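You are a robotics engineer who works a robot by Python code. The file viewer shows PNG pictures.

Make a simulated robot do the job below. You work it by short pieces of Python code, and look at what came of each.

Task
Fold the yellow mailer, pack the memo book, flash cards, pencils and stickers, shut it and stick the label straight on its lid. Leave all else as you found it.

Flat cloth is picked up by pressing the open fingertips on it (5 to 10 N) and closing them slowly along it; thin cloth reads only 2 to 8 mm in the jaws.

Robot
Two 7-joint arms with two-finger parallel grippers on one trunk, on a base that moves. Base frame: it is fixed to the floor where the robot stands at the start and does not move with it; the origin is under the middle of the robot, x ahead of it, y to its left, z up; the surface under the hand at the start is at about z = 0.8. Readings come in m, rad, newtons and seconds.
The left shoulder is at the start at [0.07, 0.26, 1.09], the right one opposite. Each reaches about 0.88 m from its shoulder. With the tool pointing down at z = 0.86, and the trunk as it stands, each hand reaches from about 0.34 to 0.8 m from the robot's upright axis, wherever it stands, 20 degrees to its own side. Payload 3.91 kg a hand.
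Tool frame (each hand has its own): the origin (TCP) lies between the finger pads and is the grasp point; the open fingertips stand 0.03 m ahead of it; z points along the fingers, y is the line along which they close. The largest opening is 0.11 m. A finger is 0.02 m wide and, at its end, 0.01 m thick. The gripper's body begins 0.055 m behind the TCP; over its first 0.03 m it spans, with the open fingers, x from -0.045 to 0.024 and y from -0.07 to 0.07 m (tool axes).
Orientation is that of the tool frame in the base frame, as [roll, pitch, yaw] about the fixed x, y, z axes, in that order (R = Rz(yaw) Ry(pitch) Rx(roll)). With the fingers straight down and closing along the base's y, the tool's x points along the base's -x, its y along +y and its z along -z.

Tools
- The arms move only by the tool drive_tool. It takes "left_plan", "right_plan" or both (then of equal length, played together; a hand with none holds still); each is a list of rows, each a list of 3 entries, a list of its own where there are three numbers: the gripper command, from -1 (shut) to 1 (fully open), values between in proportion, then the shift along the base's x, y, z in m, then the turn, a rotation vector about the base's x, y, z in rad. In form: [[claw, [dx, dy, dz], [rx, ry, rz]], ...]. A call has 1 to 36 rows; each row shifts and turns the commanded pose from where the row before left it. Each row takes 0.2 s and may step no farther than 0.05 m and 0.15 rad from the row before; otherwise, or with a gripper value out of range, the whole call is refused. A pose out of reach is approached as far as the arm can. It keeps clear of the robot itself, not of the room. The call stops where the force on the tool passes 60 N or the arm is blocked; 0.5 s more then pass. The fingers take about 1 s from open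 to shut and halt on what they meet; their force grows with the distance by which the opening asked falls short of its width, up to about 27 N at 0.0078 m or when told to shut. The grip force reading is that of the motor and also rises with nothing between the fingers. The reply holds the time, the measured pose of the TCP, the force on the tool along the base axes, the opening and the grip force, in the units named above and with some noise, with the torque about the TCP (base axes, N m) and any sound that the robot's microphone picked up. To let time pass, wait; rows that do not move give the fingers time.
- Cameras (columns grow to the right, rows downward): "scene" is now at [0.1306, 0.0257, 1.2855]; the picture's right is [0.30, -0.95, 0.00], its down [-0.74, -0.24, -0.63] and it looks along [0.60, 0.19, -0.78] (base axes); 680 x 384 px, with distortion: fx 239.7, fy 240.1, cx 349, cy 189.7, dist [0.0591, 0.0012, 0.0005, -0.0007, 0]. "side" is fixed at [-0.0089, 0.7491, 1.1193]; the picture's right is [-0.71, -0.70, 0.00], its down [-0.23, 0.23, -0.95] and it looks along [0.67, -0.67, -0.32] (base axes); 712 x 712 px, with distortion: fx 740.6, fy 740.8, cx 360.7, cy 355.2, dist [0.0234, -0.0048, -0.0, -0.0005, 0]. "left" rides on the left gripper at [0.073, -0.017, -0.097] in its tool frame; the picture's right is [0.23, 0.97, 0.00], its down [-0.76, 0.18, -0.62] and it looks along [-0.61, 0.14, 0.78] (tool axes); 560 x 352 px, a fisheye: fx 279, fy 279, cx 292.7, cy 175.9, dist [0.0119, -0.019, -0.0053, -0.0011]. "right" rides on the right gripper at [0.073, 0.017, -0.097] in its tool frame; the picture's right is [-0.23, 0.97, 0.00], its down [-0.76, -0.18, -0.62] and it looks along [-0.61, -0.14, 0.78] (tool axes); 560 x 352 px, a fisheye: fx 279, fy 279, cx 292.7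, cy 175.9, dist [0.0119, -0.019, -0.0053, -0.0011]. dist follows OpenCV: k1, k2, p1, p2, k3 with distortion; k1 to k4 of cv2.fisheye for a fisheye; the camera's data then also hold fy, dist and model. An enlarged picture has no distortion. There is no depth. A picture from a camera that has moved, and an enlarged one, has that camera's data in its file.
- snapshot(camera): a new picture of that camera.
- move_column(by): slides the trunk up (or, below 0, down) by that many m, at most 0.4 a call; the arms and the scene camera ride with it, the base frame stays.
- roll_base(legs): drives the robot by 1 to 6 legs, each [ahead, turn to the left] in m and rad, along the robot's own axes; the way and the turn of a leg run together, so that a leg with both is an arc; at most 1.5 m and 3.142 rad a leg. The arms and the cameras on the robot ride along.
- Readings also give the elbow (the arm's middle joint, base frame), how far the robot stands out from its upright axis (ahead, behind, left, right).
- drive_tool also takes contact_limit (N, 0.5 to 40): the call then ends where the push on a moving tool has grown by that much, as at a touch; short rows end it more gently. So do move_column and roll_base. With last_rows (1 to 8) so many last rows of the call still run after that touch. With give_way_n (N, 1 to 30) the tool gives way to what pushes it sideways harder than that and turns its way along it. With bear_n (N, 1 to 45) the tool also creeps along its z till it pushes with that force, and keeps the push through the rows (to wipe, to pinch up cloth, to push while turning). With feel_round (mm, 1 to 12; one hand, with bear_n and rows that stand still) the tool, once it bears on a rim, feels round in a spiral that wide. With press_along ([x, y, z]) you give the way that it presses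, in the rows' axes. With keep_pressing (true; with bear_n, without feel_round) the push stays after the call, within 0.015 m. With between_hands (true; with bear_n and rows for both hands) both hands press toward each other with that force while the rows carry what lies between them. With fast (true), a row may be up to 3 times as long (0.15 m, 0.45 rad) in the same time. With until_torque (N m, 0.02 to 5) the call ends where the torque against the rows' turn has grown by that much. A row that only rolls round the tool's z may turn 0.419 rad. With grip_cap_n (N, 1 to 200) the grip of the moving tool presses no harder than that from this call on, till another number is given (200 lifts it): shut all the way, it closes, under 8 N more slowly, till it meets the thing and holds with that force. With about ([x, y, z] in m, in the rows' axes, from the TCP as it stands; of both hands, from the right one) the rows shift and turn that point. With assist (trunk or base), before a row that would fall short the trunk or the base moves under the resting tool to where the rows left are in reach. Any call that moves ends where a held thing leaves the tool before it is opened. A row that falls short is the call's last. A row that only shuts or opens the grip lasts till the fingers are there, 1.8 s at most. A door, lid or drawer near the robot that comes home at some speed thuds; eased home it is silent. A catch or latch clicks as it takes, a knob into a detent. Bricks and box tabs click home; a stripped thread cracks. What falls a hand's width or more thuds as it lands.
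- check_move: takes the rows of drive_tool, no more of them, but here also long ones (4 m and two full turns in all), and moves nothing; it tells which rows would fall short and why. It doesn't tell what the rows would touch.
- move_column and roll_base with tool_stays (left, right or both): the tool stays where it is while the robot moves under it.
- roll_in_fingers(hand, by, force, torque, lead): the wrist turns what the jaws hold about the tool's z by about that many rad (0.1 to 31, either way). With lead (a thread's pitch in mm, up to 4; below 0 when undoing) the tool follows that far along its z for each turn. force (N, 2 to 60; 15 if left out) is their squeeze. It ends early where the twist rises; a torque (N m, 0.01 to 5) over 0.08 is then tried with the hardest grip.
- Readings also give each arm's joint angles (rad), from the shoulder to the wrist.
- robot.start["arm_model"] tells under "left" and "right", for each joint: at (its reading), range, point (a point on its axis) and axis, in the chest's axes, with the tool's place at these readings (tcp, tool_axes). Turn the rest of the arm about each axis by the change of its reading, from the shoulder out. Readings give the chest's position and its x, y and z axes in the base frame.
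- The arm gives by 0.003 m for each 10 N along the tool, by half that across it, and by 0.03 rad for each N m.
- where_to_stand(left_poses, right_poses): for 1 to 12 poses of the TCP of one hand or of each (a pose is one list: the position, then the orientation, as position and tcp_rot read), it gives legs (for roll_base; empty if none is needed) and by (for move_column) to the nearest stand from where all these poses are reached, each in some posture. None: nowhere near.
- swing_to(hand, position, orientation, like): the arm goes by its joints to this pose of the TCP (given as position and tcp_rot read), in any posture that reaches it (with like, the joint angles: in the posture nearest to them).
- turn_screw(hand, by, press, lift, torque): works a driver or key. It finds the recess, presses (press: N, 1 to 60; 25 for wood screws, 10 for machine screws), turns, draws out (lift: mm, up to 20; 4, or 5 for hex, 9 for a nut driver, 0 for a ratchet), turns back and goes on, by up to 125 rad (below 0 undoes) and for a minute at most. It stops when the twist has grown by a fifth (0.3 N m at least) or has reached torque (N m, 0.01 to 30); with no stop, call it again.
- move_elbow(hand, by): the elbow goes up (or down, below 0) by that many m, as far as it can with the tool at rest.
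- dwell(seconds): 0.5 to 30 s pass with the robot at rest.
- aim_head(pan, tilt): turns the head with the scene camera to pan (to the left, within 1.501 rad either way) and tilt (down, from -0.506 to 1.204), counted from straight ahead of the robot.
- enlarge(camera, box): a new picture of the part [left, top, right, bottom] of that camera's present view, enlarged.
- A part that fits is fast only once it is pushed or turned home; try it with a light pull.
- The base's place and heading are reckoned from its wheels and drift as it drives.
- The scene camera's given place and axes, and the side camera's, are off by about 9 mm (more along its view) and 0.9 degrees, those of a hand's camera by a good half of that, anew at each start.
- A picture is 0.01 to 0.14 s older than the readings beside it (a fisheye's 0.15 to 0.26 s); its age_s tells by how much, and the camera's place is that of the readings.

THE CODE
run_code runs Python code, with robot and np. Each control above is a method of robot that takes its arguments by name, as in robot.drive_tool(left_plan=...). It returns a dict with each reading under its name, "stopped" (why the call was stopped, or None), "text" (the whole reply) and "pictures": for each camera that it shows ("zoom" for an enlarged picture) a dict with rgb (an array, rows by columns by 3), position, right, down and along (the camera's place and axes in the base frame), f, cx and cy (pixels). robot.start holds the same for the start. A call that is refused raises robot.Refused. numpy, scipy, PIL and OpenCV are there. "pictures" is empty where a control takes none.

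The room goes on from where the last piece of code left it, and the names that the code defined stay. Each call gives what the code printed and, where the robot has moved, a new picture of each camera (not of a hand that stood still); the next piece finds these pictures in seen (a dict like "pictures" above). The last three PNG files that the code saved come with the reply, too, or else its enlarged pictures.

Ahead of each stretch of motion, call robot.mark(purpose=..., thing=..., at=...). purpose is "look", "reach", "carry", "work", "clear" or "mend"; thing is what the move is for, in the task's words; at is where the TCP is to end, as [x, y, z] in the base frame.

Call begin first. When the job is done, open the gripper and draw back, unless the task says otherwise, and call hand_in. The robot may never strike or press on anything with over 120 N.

Request:
begin()

```text
The code runs in /workdir/runs/start0.
clock: 0.0
left_position: [0.5452, 0.3228, 0.9601]
left_tcp_rot: [3.14, 0.0, 3.141]
left_ft_force: [0.2, -0.5, -0.8]
left_ft_torque: [-0.01, -0.02, -0.01]
left_opening: 0.11
left_gripper_force: 0.0
left_joint angles: [2.08, 0.654, -1.977, 1.651, -1.459, 0.391, 2.506]
left_elbow: [0.3526, 0.4646, 1.2367]
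right_position: [0.3769, -0.0807, 0.9914]
right_tcp_rot: [-3.141, 0.0, -3.141]
right_ft_force: [0.1, -0.3, 0.2]
right_ft_torque: [-0.01, -0.01, -0.02]
right_opening: 0.1096
right_gripper_force: 0.0
right_joint angles: [2.032, 0.246, -1.48, 2.192, -1.459, 0.48, -2.719]
right_elbow: [0.4043, -0.3199, 1.2577]
trunk travel left (down, up): [-0.6, 0.34]
robot x, y, heading: [-0.0009, 0.0005, 0.002]
stands out: [0.598, 0.284, 0.548, 0.391]
chest position: [0.0001, 0.0004, 1.09]
chest axes: [[1.0, 0.0, -0.0002], [0.0, 1.0, -0.0001], [0.0002, 0.0001, 1.0]]
head pan, tilt: [0.309, 0.887]
at 0 s; pictures: scene, right, left, side
```

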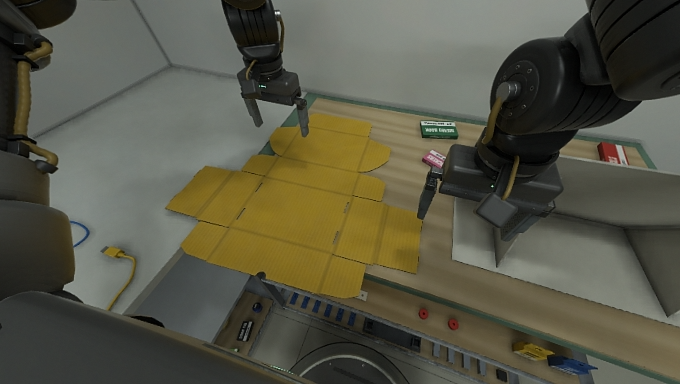

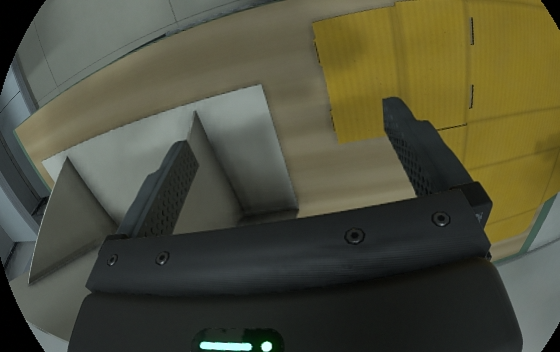

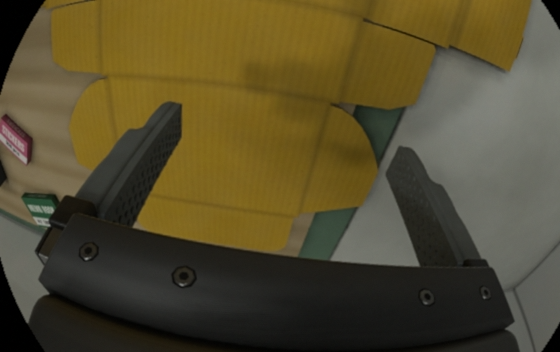

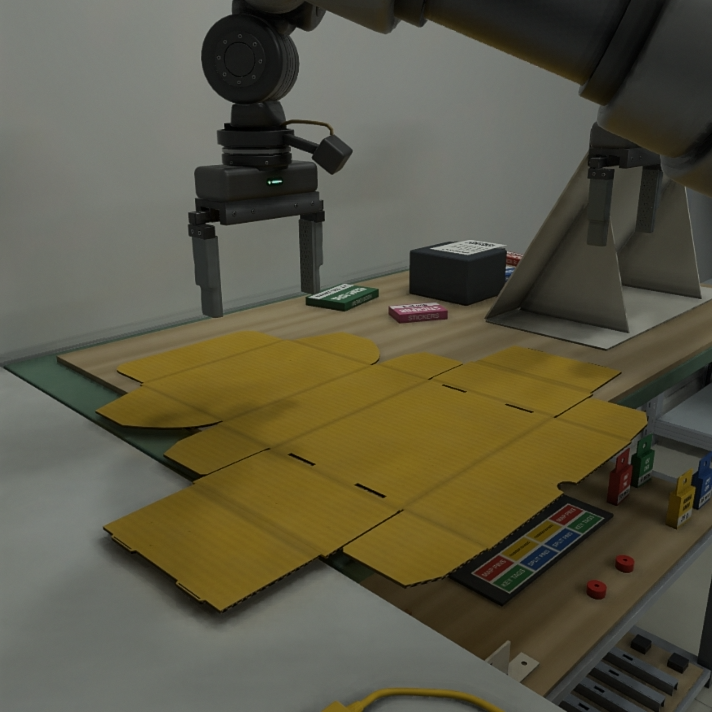

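```python
import numpy as np, cv2, json
from PIL import Image
print(robot.start.keys())
print({k:(v if k!='rgb' else v.shape) for k,v in robot.start['pictures']['scene'].items()})
print(json.dumps(robot.start['arm_model'], default=lambda o: o.tolist())[:3000])
def save(p,name):
    Image.fromarray(p['rgb']).save(name)
r=robot.enlarge(camera='scene', box=[150,90,450,310]); z1=r['pictures']['zoom']; save(z1,'a.png')
print({k:(v if k!='rgb' else v.shape) for k,v in z1.items()})
r=robot.enlarge(camera='side', box=[80,300,660,640]); z2=r['pictures']['zoom']; save(z2,'b.png')
r=robot.enlarge(camera='side', box=[290,200,560,350]); z3=r['pictures']['zoom']; save(z3,'c.png')
print(r['text'])
```

```text
dict_keys(['stopped', 'text', 'clock', 'left_position', 'left_tcp_rot', 'left_ft_force', 'left_ft_torque', 'left_opening', 'left_gripper_force', 'left_joint angles', 'left_elbow', 'right_position', 'right_tcp_rot', 'right_ft_force', 'right_ft_torque', 'right_opening', 'right_gripper_force', 'right_joint angles', 'right_elbow', 'trunk travel left (down, up)', 'robot x, y, heading', 'stands out', 'chest position', 'chest axes', 'head pan, tilt', 'pictures', 'arm_model'])
{'position': array([0.1306, 0.0257, 1.2855]), 'right': array([ 0.3041, -0.9526,  0.    ]), 'down': array([-0.7384, -0.2357, -0.6318]), 'along': array([ 0.6019,  0.1921, -0.7751]), 'f': 239.7, 'cx': 349.0, 'cy': 189.7, 'fy': 240.1, 'dist': array([ 0.0591,  0.0012,  0.0005, -0.0007,  0.    ]), 'model': 'radial', 'age_s': 0.041, 'rgb': (384, 680, 3)}
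{"left": {"at": [2.08113, 0.65363, -1.97676, 1.65021, -1.45997, 0.39078, 2.50682], "range": [[-1.15192, 2.96706], [-0.40143, 2.56563], [-2.56563, 2.56563], [0.03491, 2.51327], [-1.46608, 1.46608], [-2.00713, 2.00713], [-3.00197, 3.00197]], "point": [[0.0698, 0.1877, 0.0001], [0.0698, 0.26, 0.0001], [0.1484, 0.3291, 0.0442], [0.353, 0.4675, 0.1447], [0.5207, 0.3046, 0.1328], [0.5445, 0.3221, 0.0611], [0.5445, 0.3221, 0.0061]], "axis": [[0.0, -1.0, -0.0001], [-0.4887, -0.0001, 0.8725], [-0.6926, -0.6081, -0.388], [0.2395, 0.3136, -0.9189], [-0.7444, -0.5482, -0.3811], [-0.593, 0.8052, -0.0001], [-0.0002, 0.0, 1.0]], "slides": [false, false, false, false, false, false, false], "tcp": [0.5446, 0.3221, -0.1289], "tool_axes": [[-1.0, 0.0001, -0.0002], [0.0001, 1.0, 0.0], [0.0002, 0.0, -1.0]]}, "right": {"at": [2.03209, 0.24627, -1.48021, 2.19248, -1.45997, 0.47909, -2.71852], "range": [[-1.15192, 2.96706], [-0.40143, 2.56563], [-2.56563, 2.56563], [0.03491, 2.51327], [-1.46608, 1.46608], [-2.00713, 2.00713], [-3.00197, 3.00197]], "point": [[0.0698, -0.1879, 0.0001], [0.0698, -0.2603, 0.0001], [0.1684, -0.288, 0.0491], [0.4039, -0.3226, 0.1693], [0.345, -0.0962, 0.1609], [0.3776, -0.0814, 0.0922], [0.3776, -0.0814, 0.0372]], "axis": [[0.0, -1.0, -0.0001], [0.4453, 0.0001, -0.8954], [0.8684, -0.2439, 0.4318], [-0.4632, -0.0878, 0.8819], [0.8091, 0.3643, 0.4612], [-0.4108, 0.9117, 0.0004], [0.0, 0.0005, -1.0]], "slides": [false, false, false, false, false, false, false], "tcp": [0.3776, -0.0813, -0.0978], "tool_axes": [[-1.0, -0.0003, 0.0], [-0.0003, 1.0, 0.0005], [0.0, 0.0005, -1.0]]}}
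{'position': array([0.1306, 0.0257, 1.2855]), 'right': array([ 0.3041, -0.9526,  0.    ]), 'down': array([-0.7384, -0.2357, -0.6318]), 'along': array([ 0.6019,  0.1921, -0.7751]), 'f': 426.5, 'cx': 421.1, 'cy': 174.9, 'age_s': 0.041, 'rgb': (385, 680, 3)}
2.64 times; it has an f, cx and cy of its own
at 0 s; pictures: a.png, b.png, c.png
```

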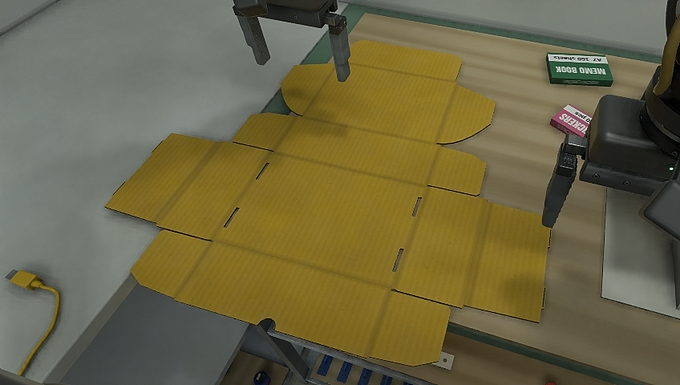

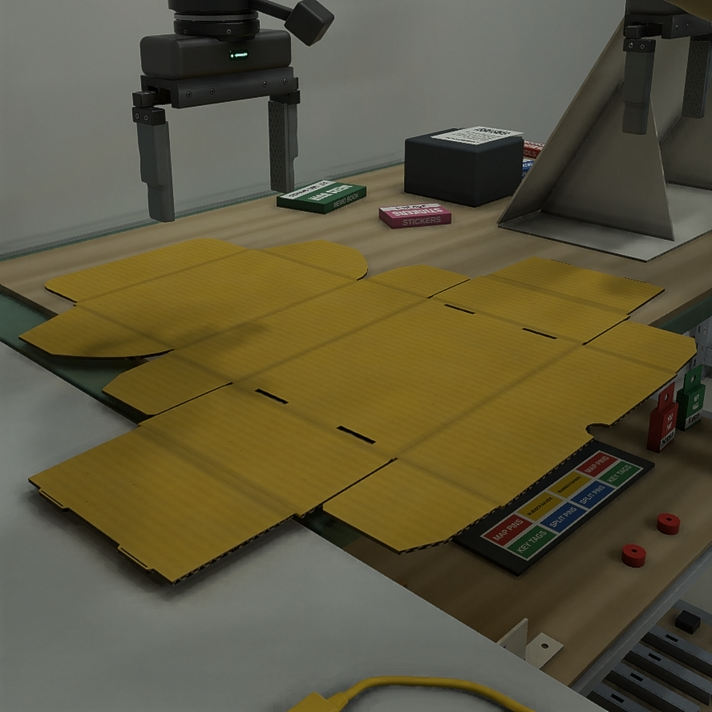

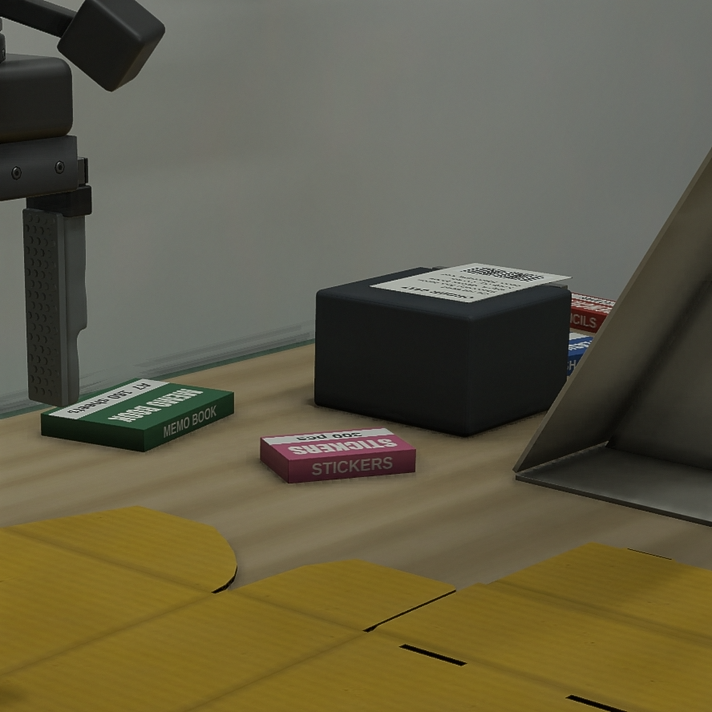

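```python
def proj(p, P):
    P=np.atleast_2d(np.array(P,float))
    d=P-p['position']
    x=d@p['right']; y=d@p['down']; z=d@p['along']
    fx=p['f']; fy=p.get('fy',fx)
    m=p.get('model')
    if m is None or 'dist' not in p:
        u=x/z; v=y/z
    elif m=='radial':
        a=x/z;b=y/z;k1,k2,p1,p2,k3=p['dist']; r2=a*a+b*b
        s=1+k1*r2+k2*r2**2+k3*r2**3
        u=a*s+2*p1*a*b+p2*(r2+2*a*a); v=b*s+p1*(r2+2*b*b)+2*p2*a*b
    else:
        r=np.hypot(x,y); th=np.arctan2(r,z); k=p['dist']
        td=th*(1+k[0]*th**2+k[1]*th**4+k[2]*th**6+k[3]*th**8)
        u=x/np.maximum(r,1e-9)*td; v=y/np.maximum(r,1e-9)*td
    out=np.stack([fx*u+p['cx'],fy*v+p['cy']],1)
    if m!='fisheye' : out[z<=0]=-1e4
    return out
def ray(p,uv):
    fx=p['f']; fy=p.get('fy',fx)
    u=(uv[0]-p['cx'])/fx; v=(uv[1]-p['cy'])/fy
    m=p.get('model')
    if m is None or 'dist' not in p: d=np.array([u,v,1.])
    elif m=='radial':
        K=np.array([[fx,0,p['cx']],[0,fy,p['cy']],[0,0,1]])
        q=cv2.undistortPointsIter(np.array([[uv]],float),K,np.array(p['dist']),None,None,(3,50,1e-9))[0,0]; d=np.array([q[0],q[1],1.])
    else:
        td=np.hypot(u,v); k=p['dist']; th=td
        for i in range(30): th=td/(1+k[0]*th**2+k[1]*th**4+k[2]*th**6+k[3]*th**8)
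        d=np.array([u/max(td,1e-9)*np.sin(th),v/max(td,1e-9)*np.sin(th),np.cos(th)])
    w=d[0]*p['right']+d[1]*p['down']+d[2]*p['along']
    return w/np.linalg.norm(w)
def onz(p,uv,z):
    w=ray(p,uv); t=(z-p['position'][2])/w[2]; return p['position']+t*w
def tri(obs):
    A=np.zeros((3,3));b=np.zeros(3)
    for p,uv in obs:
        w=ray(p,uv); M=np.eye(3)-np.outer(w,w); A+=M; b+=M@p['position']
    X=np.linalg.solve(A,b)
    return X,[float(np.linalg.norm(np.cross(X-p['position'],ray(p,uv)))) for p,uv in obs]
def topview(p,z,x0,x1,y0,y1,res=0.001,grid=0.05,gain=1.0):
    xs=np.arange(x1,x0,-res); ys=np.arange(y1,y0,-res)
    X,Y=np.meshgrid(xs,ys,indexing='ij')
    uv=proj(p,np.stack([X.ravel(),Y.ravel(),np.full(X.size,z)],1)).astype(np.float32)
    im=cv2.remap(p['rgb'],uv[:,0].reshape(X.shape),uv[:,1].reshape(X.shape),cv2.INTER_CUBIC)
    im=np.clip(im*gain,0,255).astype(np.uint8).copy()
    if grid:
        for gx in np.arange(np.ceil(x0/grid)*grid,x1,grid):
            r_=int(round((x1-gx)/res)); cv2.line(im,(0,r_),(12,r_),(255,255,255),1); cv2.putText(im,'%.2f'%gx,(14,r_+4),0,0.4,(255,255,255),1)
            for gy in np.arange(np.ceil(y0/grid)*grid,y1,grid):
                c_=int(round((y1-gy)/res)); cv2.circle(im,(c_,r_),1,(0,255,255),-1)
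        for gy in np.arange(np.ceil(y0/grid)*grid,y1,grid):
            c_=int(round((y1-gy)/res)); cv2.line(im,(c_,0),(c_,12),(255,255,255),1); cv2.putText(im,'%.2f'%gy,(c_-14,24),0,0.4,(255,255,255),1)
    return im
S=robot.start['pictures']
print({k:v.get('model') for k,v in S.items()})
Image.fromarray(topview(z1,0.803,0.2,0.85,-0.1,0.65,0.0008,gain=1.4)).save('a.png')
Image.fromarray(topview(z2,0.803,0.2,0.85,-0.1,0.65,0.0008,gain=1.6)).save('b.png')
Image.fromarray(topview(S['scene'],0.8,0.1,1.0,-0.8,0.7,0.0015,grid=0.1,gain=1.4)).save('c.png')
```

```text
{'scene': 'radial', 'right': 'fisheye', 'left': 'fisheye', 'side': 'radial'}
at 0 s; pictures: a.png, b.png, c.png
```

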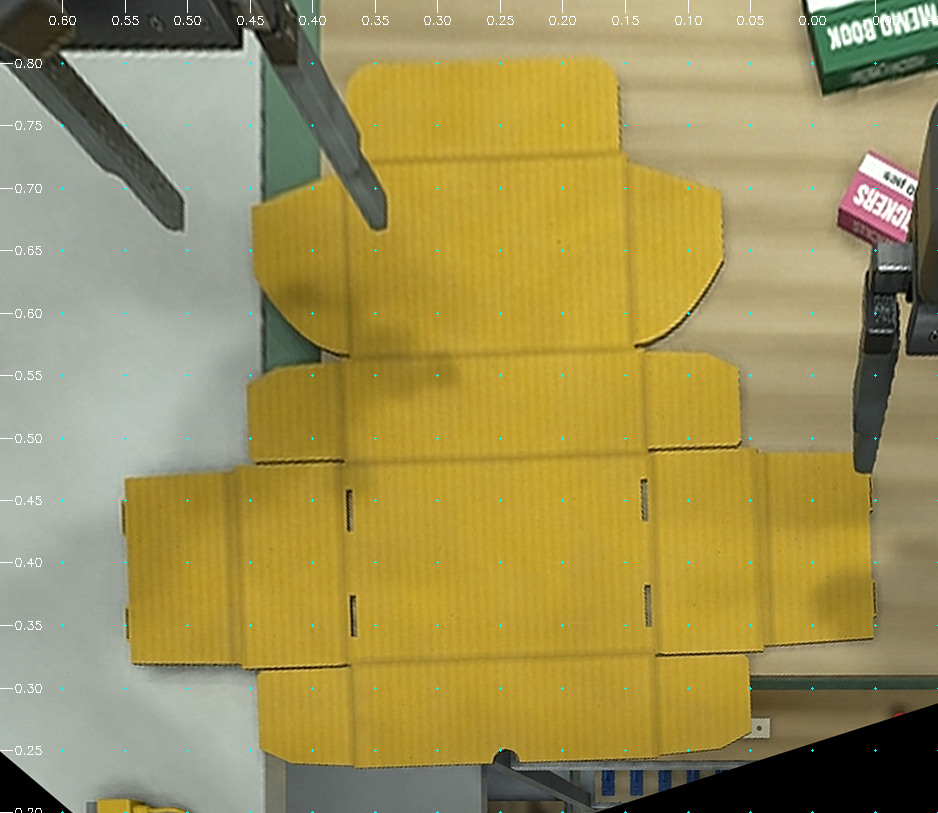

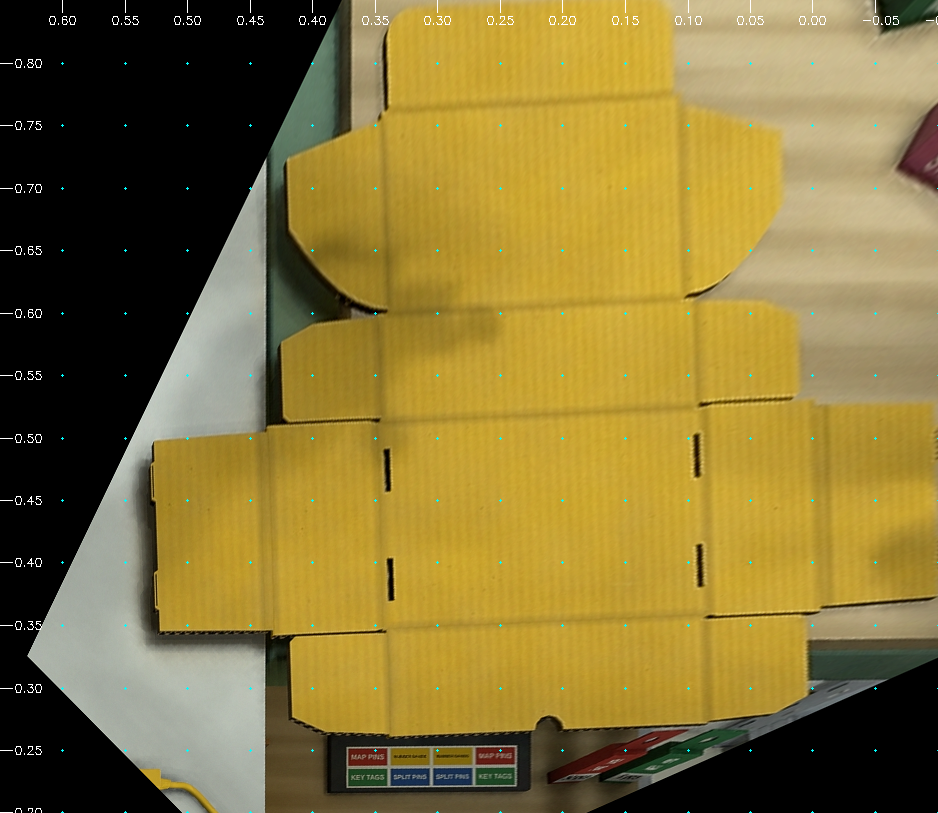

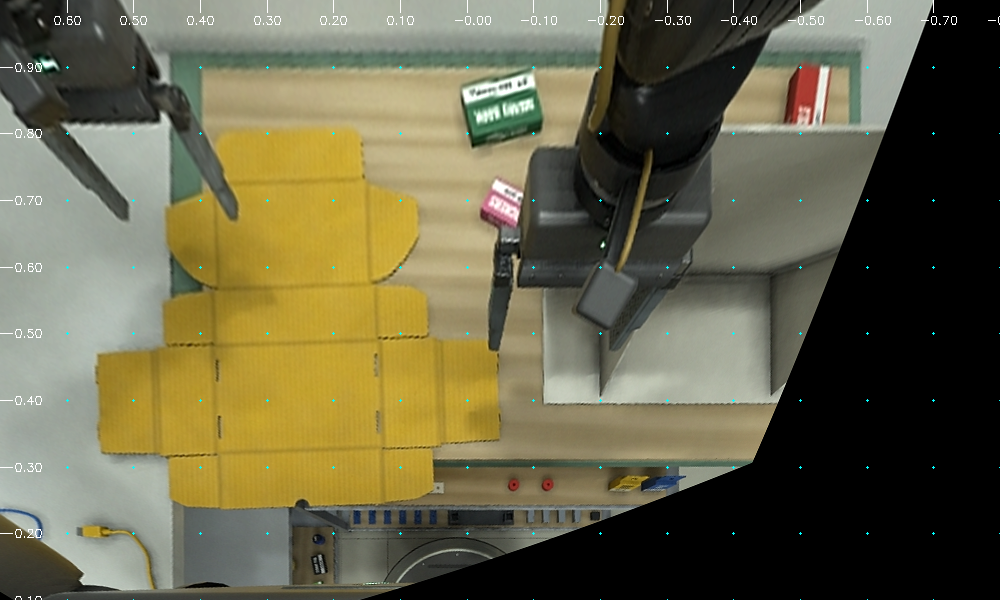

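```python
Image.fromarray(topview(S['right'],0.815,0.2,0.85,-0.3,0.45,0.0008,gain=1.6)).save('a.png')
Image.fromarray(topview(S['left'],0.815,0.3,0.9,-0.1,0.65,0.0008,gain=1.8)).save('b.png')
r=robot.enlarge(camera='side', box=[170,160,350,340]); zz=r['pictures']['zoom']; save(zz,'c.png')
for k in S: print(k,S[k]['position'],S[k]['along'])
```

```text
scene [0.1306 0.0257 1.2855] [ 0.6019  0.1921 -0.7751]
right [ 0.3051 -0.0642  1.0899] [ 0.6062 -0.1404 -0.7828]
left [0.4725 0.3048 1.0582] [ 0.6071  0.1407 -0.7821]
side [-0.0089  0.7491  1.1193] [ 0.6661 -0.6736 -0.3203]
at 0 s; pictures: a.png, b.png, c.png
```

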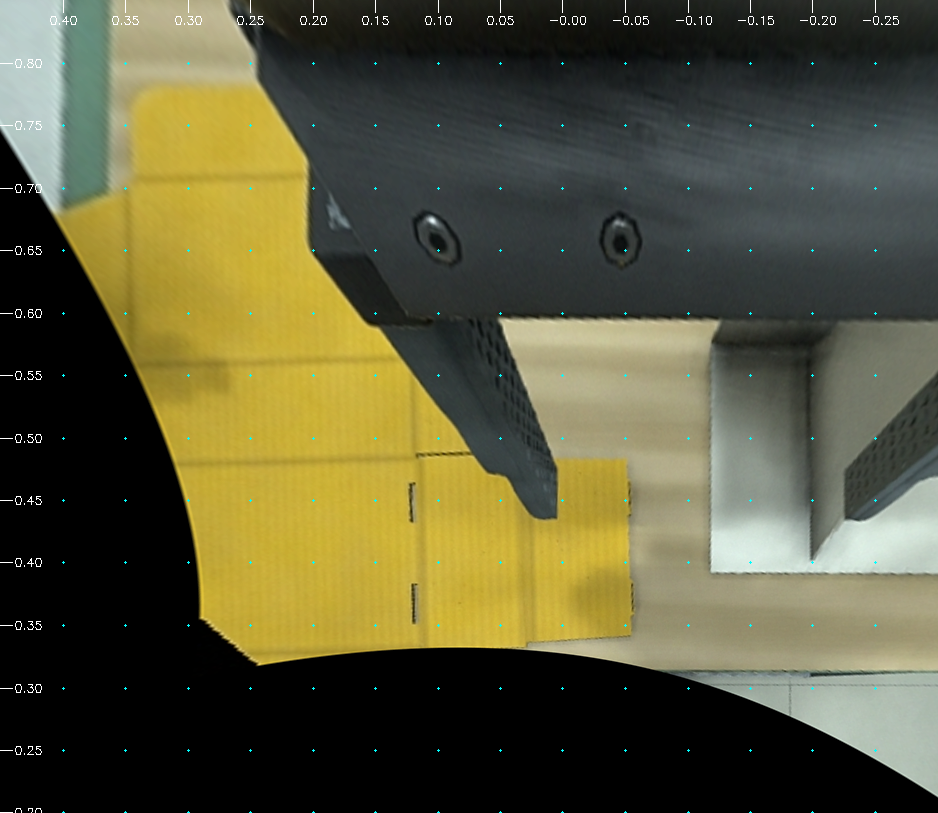

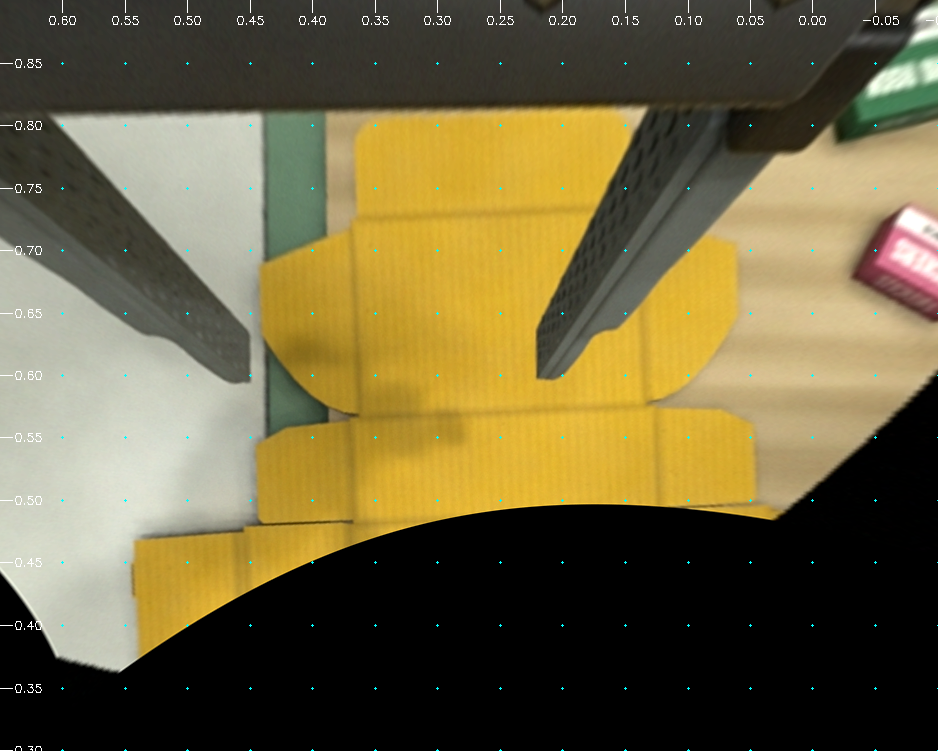

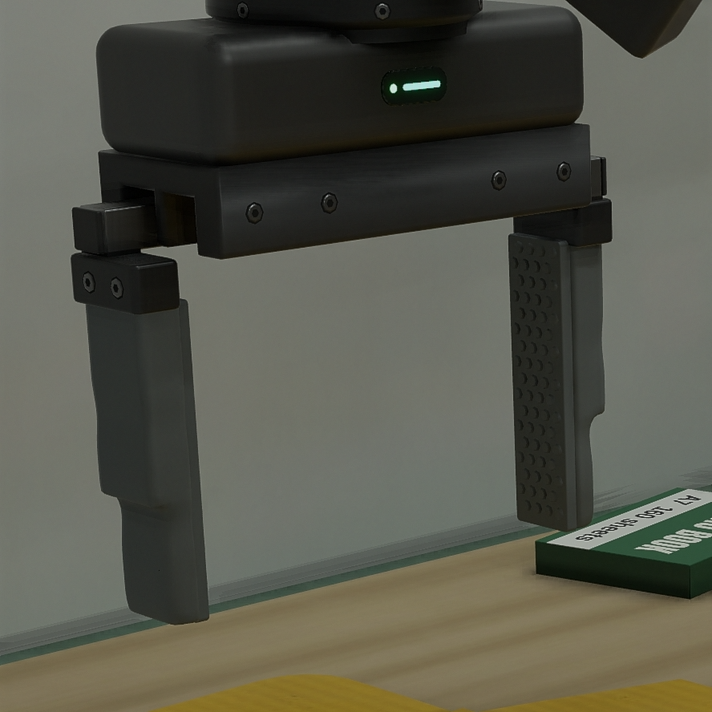

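```python
r=robot.enlarge(camera='side', box=[80,320,280,520]); za=r['pictures']['zoom']; 
r=robot.enlarge(camera='side', box=[460,300,660,500]); zb=r['pictures']['zoom']; 
r=robot.enlarge(camera='side', box=[90,460,390,660]); zc=r['pictures']['zoom']; 
def saveg(p,name,g=1.6):
    Image.fromarray(np.clip(p['rgb']*g,0,255).astype(np.uint8)).save(name)
saveg(za,'a.png');saveg(zb,'b.png');saveg(zc,'c.png')
```

```text
at 0 s; pictures: a.png, b.png, c.png
```

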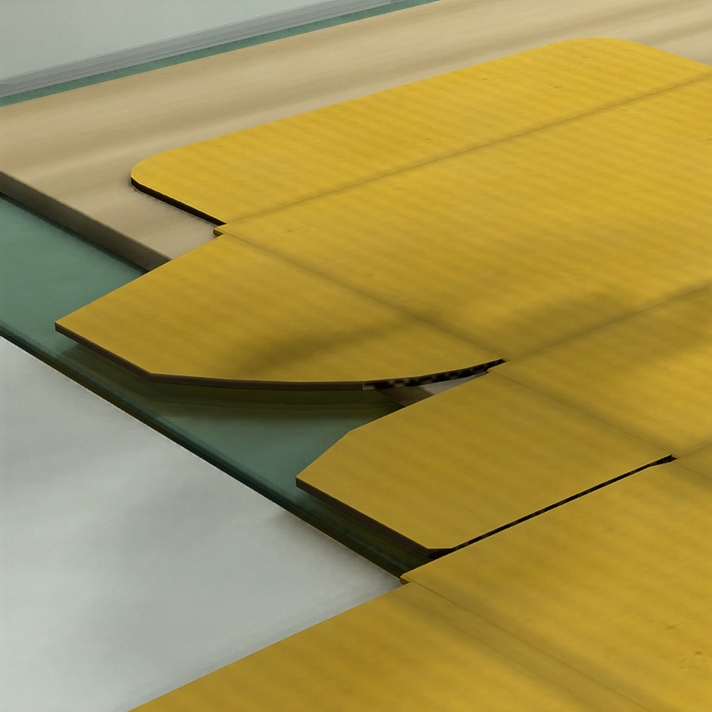

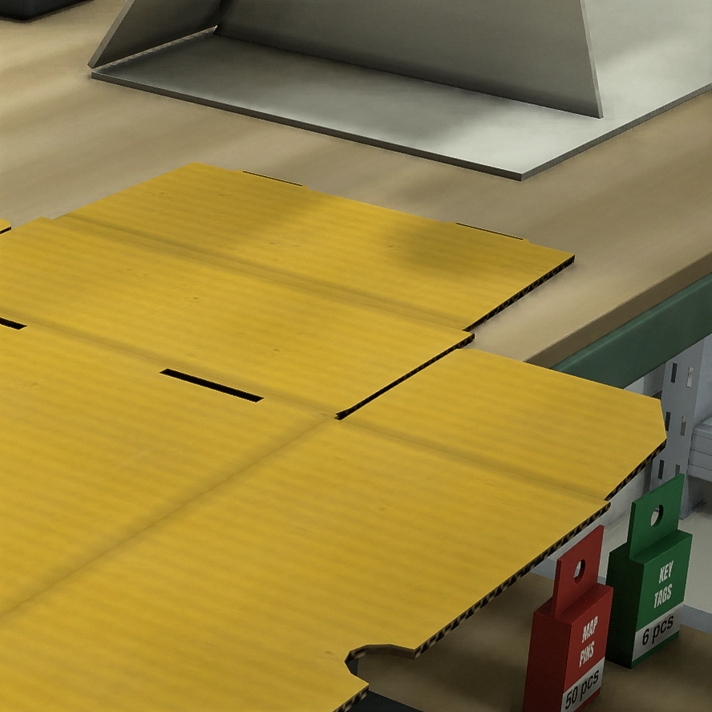

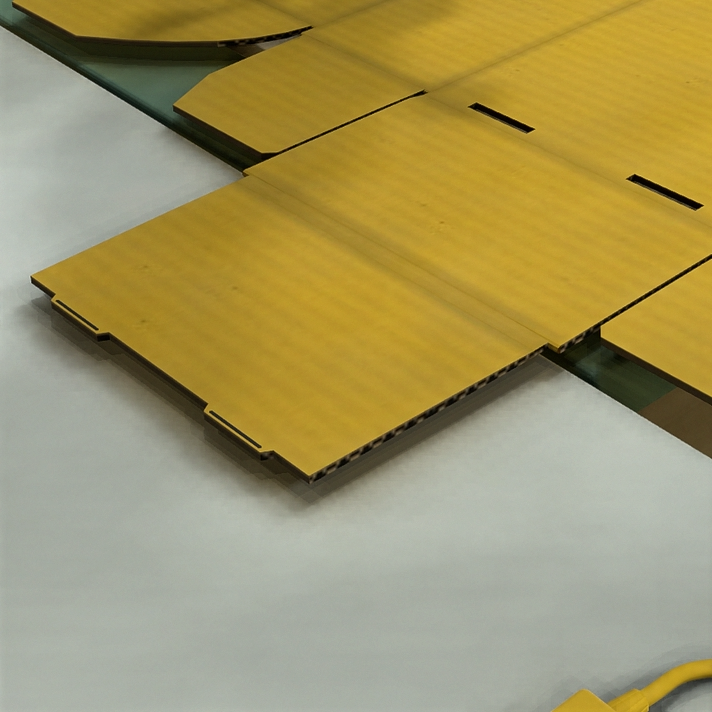

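```python
import time
from scipy.spatial.transform import Rotation as Rot
from scipy.optimize import least_squares
r=robot.enlarge(camera='scene', box=[215,55,335,155]); zf=r['pictures']['zoom']; saveg(zf,'a.png',1.8)
r=robot.enlarge(camera='scene', box=[400,100,680,330]); zs=r['pictures']['zoom']; saveg(zs,'b.png',1.4)
r=robot.enlarge(camera='side', box=[470,110,712,360]); zs2=r['pictures']['zoom']; saveg(zs2,'c.png',1.6)
```

```text
at 0 s; pictures: a.png, b.png, c.png
```

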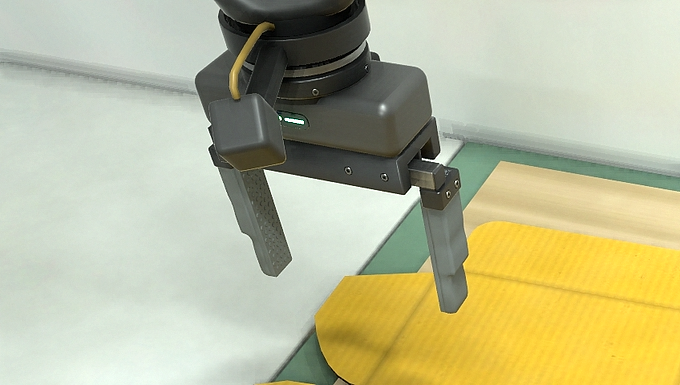

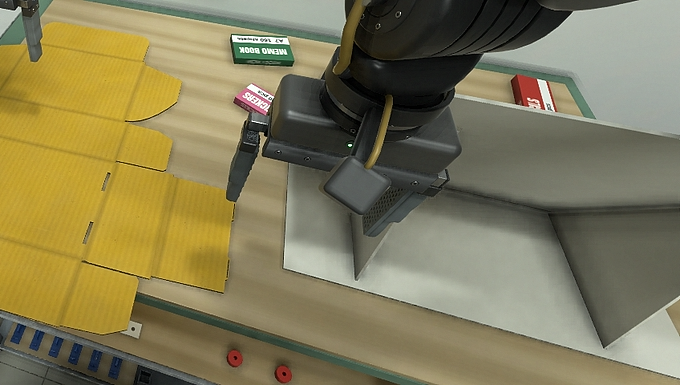

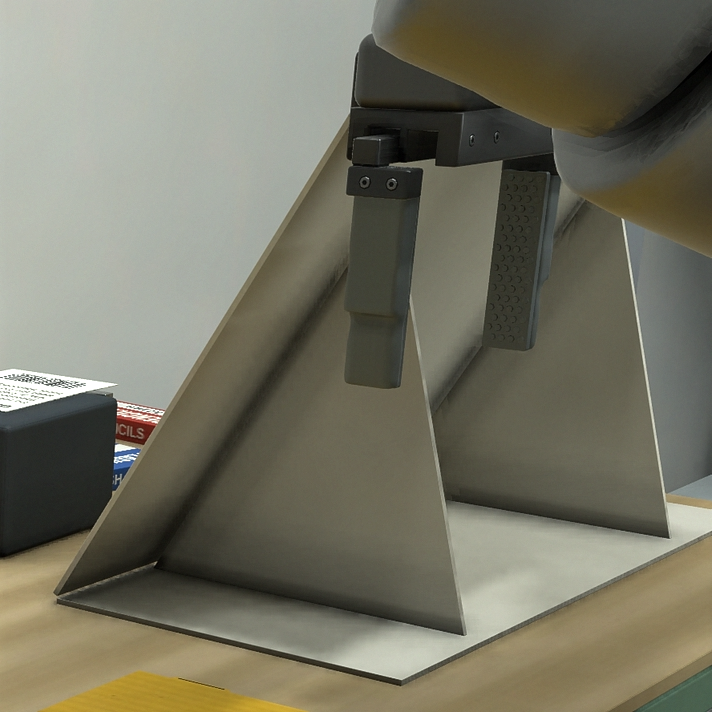

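```python
def tv2px(p,z,x1,y1,res,c,r):
    return proj(p,[[x1-r*res,y1-c*res,z]])[0]
obs=[]  # cam, pic, uv, name
def add(cam,p,z,x1,y1,d):
    for n,(c,r_) in d.items(): obs.append((cam,p,tv2px(p,z,x1,y1,0.0008,c,r_),n))
add('scene',z1,0.803,0.85,0.65,dict(LB=(349.5,510),LF=(353.5,616),RB=(644,499.5),RF=(647.5,606),LiB=(125,479),LiF=(133,662),RiF=(873,637),DL=(251,208),DR=(722,194),TR=(626,153)))
add('side',z2,0.803,0.85,0.65,dict(LB=(387.5,470),LF=(390.5,579.5),RB=(697.5,455),RF=(700,565),LiB=(154,441),LiF=(159,630),DL=(287,161),DR=(781,131)))
add('right',S['right'],0.815,0.85,0.45,dict(RB=(412,502.5),RF=(414.5,603.5),RiF=(631,635),RiB=(627,459),DL=(59,212)))
add('left',S['left'],0.815,0.9,0.65,dict(LiB=(135,540),DL=(260,265),DR=(737,243)))
obs+= [('side',zb,np.array([574,256.]),'RiF'),('side',zb,np.array([192,162.]),'RiB')]
# stand base plate front-left corner (top)
obs+= [('side',zs2,np.array([401,680.]),'ST'),('scene',zs,np.array([283.5,267.]),'ST'),('right',S['right'],tv2px(S['right'],0.815,0.85,0.45,0.0008,711,573),'ST')]
L0=np.array(robot.start['left_position']);R0=np.array(robot.start['right_position'])
fixed={'Lf_in_near':L0+[-0.01,0.055,-0.03],'Lr_in_near':L0+[-0.01,-0.055,-0.03],'Lr_in_far':L0+[0.01,-0.055,-0.03],'Rr_in_far':R0+[0.01,-0.055,-0.03],'Rr_in_near':R0+[-0.01,-0.055,-0.03]}
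obs+=[('side',zz,np.array([208,620.]),'Lf_in_near'),('side',zz,np.array([568,530.]),'Lr_in_near'),('side',zz,np.array([517,521.]),'Lr_in_far'),
      ('scene',zf,np.array([275,277.]),'Lf_in_near'),('scene',zf,np.array([441,311.]),'Lr_in_near'),('side',zs2,np.array([483,345.]),'Rr_in_far'),('side',zs2,np.array([526,351.]),'Rr_in_near')]
cams=['scene','side','left','right']
def corr(p,c):
    q=dict(p); R=Rot.from_rotvec(c[3:]).as_matrix()
    q['position']=p['position']+c[:3]
    for k in('right','down','along'): q[k]=R@p[k]
    return q
names=sorted({o[3] for o in obs if o[3] not in fixed})
def unpack(x):
    C={c:x[6*i:6*i+6] for i,c in enumerate(cams)}; zb_=x[24]
    P={n:x[25+3*i:28+3*i] for i,n in enumerate(names)}; P.update(fixed); return C,zb_,P
def res(x):
    C,zb_,P=unpack(x); r=[]
    for cam,p,uv,n in obs:
        q=corr(p,C[cam]); w=ray(q,uv); d=P[n]-q['position']; r+=list(np.cross(d,w)/0.0008)
    for c in cams:
        s=1 if c in('scene','side') else 0.55
        r+=list(C[c][:3]/(0.006*s))+list(C[c][3:]/(0.009*s))
    for n in names:
        if n!='ST': r.append((P[n][2]-zb_)/(0.002 if n in('LiB','LiF','DL') else 0.0004))
    return np.array(r)
x0=np.zeros(25+3*len(names)); x0[24]=0.815
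for i,n in enumerate(names): x0[25+3*i:28+3*i]=tri([(o[1],o[2]) for o in obs if o[3]==n])[0] if sum(o[3]==n for o in obs)>1 else onz(*[(o[1],o[2]) for o in obs if o[3]==n][0],0.815)
sol=least_squares(res,x0); C,zb_,P=unpack(sol.x)
np.set_printoptions(precision=4,suppress=True,linewidth=160)
print(sol.cost,zb_); 
for c in C: print(c,C[c])
for n in names: print(n,P[n])
rr=res(sol.x)[:3*len(obs)].reshape(-1,3); print([(o[0],o[3],round(float(np.linalg.norm(a))*0.8,1)) for o,a in zip(obs,rr)])
Image.fromarray(topview(corr(z1,C['scene']),zb_,0.2,0.85,-0.1,0.6,0.0007,gain=1.4)).save('a.png')
Image.fromarray(topview(corr(z2,C['side']),zb_,0.2,0.85,-0.1,0.6,0.0007,gain=1.6)).save('b.png')
```

```text
43.446932850809716 0.811224069132678
scene [ 0.0019  0.0084  0.0014 -0.0089 -0.0081 -0.0138]
side [-0.0057  0.0077  0.0001  0.0095  0.0017 -0.0036]
left [ 0.0045  0.0005 -0.0089  0.0065  0.0027 -0.009 ]
right [ 0.0012  0.0043  0.0041  0.006  -0.0027  0.0184]
DL [0.6902 0.4399 0.8098]
DR [0.6994 0.0685 0.8112]
LB [0.4475 0.3649 0.8112]
LF [0.3637 0.3626 0.8112]
LiB [0.4745 0.542  0.8099]
LiF [0.3303 0.5376 0.8086]
RB [0.4525 0.134  0.8116]
RF [0.3688 0.1316 0.8114]
RiB [ 0.4901 -0.0418  0.8112]
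RiF [ 0.3441 -0.0472  0.811 ]
ST [ 0.3967 -0.1132  0.811 ]
TR [0.7312 0.1442 0.8112]
[('scene', 'LB', 0.1), ('scene', 'LF', 0.1), ('scene', 'RB', 1.5), ('scene', 'RF', 0.5), ('scene', 'LiB', 0.5), ('scene', 'LiF', 0.3), ('scene', 'RiF', 0.9), ('scene', 'DL', 1.6), ('scene', 'DR', 0.8), ('scene', 'TR', 0.0), ('side', 'LB', 0.2), ('side', 'LF', 0.3), ('side', 'RB', 0.8), ('side', 'RF', 1.0), ('side', 'LiB', 0.5), ('side', 'LiF', 0.3), ('side', 'DL', 0.8), ('side', 'DR', 0.3), ('right', 'RB', 1.7), ('right', 'RF', 1.1), ('right', 'RiF', 1.0), ('right', 'RiB', 0.2), ('right', 'DL', 1.8), ('left', 'LiB', 0.5), ('left', 'DL', 0.4), ('left', 'DR', 0.8), ('side', 'RiF', 0.5), ('side', 'RiB', 0.2), ('side', 'ST', 0.0), ('scene', 'ST', 0.6), ('right', 'ST', 0.6), ('side', 'Lf_in_near', 1.0), ('side', 'Lr_in_near', 1.2), ('side', 'Lr_in_far', 1.0), ('scene', 'Lf_in_near', 0.6), ('scene', 'Lr_in_near', 0.7), ('side', 'Rr_in_far', 0.2), ('side', 'Rr_in_near', 0.6)]
at 0 s; pictures: a.png, b.png
```

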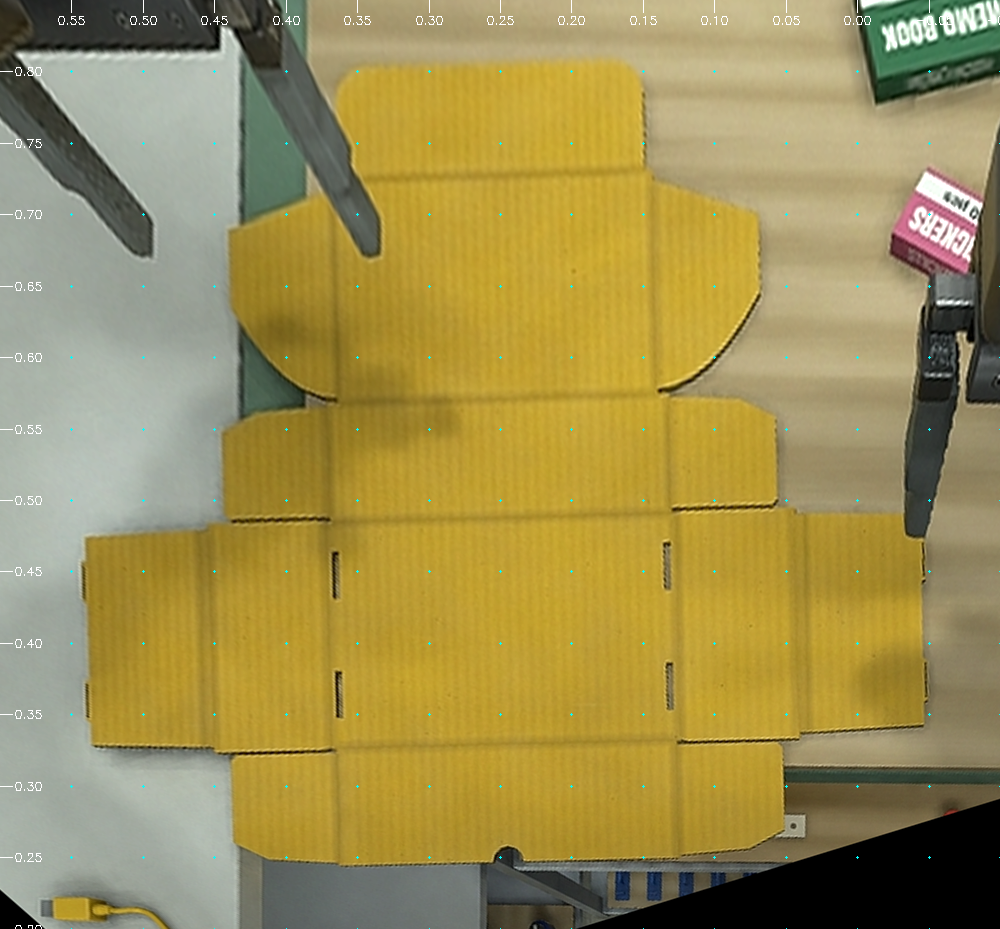

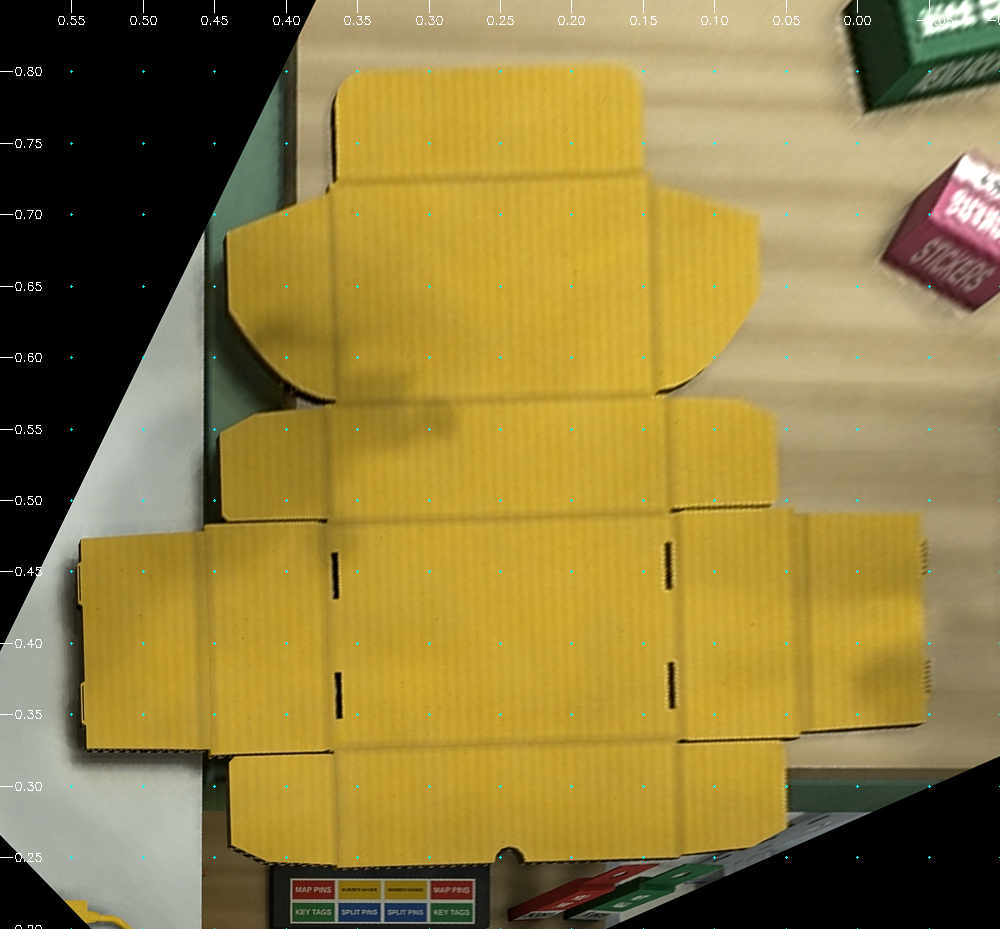

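```python
def onplane(p,uv,n,d):
    w=ray(p,uv); n=np.array(n,float); t=(d-n@p['position'])/(n@w); return p['position']+t*w
q=corr(zs2,C['side'])
a=onplane(q,(55,593),[0,1,0],-0.113); b=onplane(q,(350,117),[0,1,0],-0.113); print(a,b)
dv=(b-a)/np.linalg.norm(b-a); n=np.cross(dv,[0,1,0]); print(np.degrees(np.arctan2(dv[0],dv[2])))
qs=corr(zs,C['scene'])
for uv in [(458,96),(570,116),(678,139)]: print(onplane(qs,uv,n,n@a))
print('gusset', onz(qs,(356,280),0.811), onz(qs,(605,347),0.811))
# counter height
r=robot.enlarge(camera='scene', box=[180,250,480,384]); zl=r['pictures']['zoom']; saveg(zl,'a.png',1.5)
r=robot.enlarge(camera='side', box=[400,400,712,712]); zl2=r['pictures']['zoom']; saveg(zl2,'b.png',1.6)
def edgeplane(p,uv1,uv2):
    n=np.cross(ray(p,uv1),ray(p,uv2)); n/=np.linalg.norm(n); return n,n@p['position']
cs=corr(z1,C['scene']); cd=corr(z2,C['side'])
def tvp(p,c,r_): return tv2px(p,zb_,0.85,0.6,0.0007,c,r_)
n1,d1=edgeplane(cs,tvp(cs,241,100),tvp(cs,239,900)); n2,d2=edgeplane(cd,tvp(cd,205,260),tvp(cd,201,900))
for x in (0.3,0.5,0.7): print('counter edge',x,np.linalg.solve(np.array([n1[1:],n2[1:]]),[d1-n1[0]*x,d2-n2[0]*x]))
AM=robot.start['arm_model']
def fk(h,qj,chest=np.array([0,0,1.09]),Rc=np.eye(3)):
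    m=AM[h]; R=np.eye(3); t=np.zeros(3); pts=[]; axs=[]
    for i in range(7):
        p=np.array(m['point'][i]); ax=np.array(m['axis'][i]); ax=ax/np.linalg.norm(ax)
        pts.append(R@p+t); axs.append(R@ax)
        Ri=Rot.from_rotvec(ax*(qj[i]-m['at'][i])).as_matrix()
        t=t+R@(p-Ri@p); R=R@Ri
    tcp=R@np.array(m['tcp'])+t; Rt=R@np.array(m['tool_axes']).T
    return Rc@tcp+chest, Rc@Rt, np.array(pts)@Rc.T+chest, np.array(axs)@Rc.T
for h in('left','right'):
    o=fk(h,robot.start[h+'_joint angles']); print(o[0],o[2],np.linalg.norm(np.diff(o[2],axis=0),axis=1))
```

```text
[ 0.587 -0.113  0.814] [ 0.4472 -0.113   1.0557]
-30.04792804506833
[ 0.4386 -0.1596  1.0704]
[ 0.4378 -0.234   1.0719]
[ 0.4401 -0.3056  1.0679]
gusset [ 0.4052 -0.1981  0.811 ] [ 0.4055 -0.4545  0.811 ]
counter edge 0.3 [0.4447 0.7966]
counter edge 0.5 [0.4439 0.797 ]
counter edge 0.7 [0.443  0.7974]
[0.5443 0.322  0.9604] [[0.0698 0.1877 1.0901]
 [0.0698 0.26   1.0901]
 [0.1484 0.3291 1.1341]
 [0.3531 0.4676 1.2343]
 [0.5207 0.3047 1.2222]
 [0.5445 0.3221 1.1504]
 [0.5444 0.3221 1.0954]] [0.0723 0.1136 0.2667 0.2341 0.0775 0.055 ]
[ 0.3774 -0.081   0.9923] [[ 0.0698 -0.1879  1.0901]
 [ 0.0698 -0.2603  1.0901]
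 [ 0.1684 -0.288   1.1391]
 [ 0.4039 -0.3225  1.2593]
 [ 0.345  -0.0961  1.251 ]
 [ 0.3776 -0.0812  1.1823]
 [ 0.3775 -0.0812  1.1273]] [0.0724 0.1135 0.2667 0.2341 0.0775 0.055 ]
at 0 s; pictures: a.png, b.png
```

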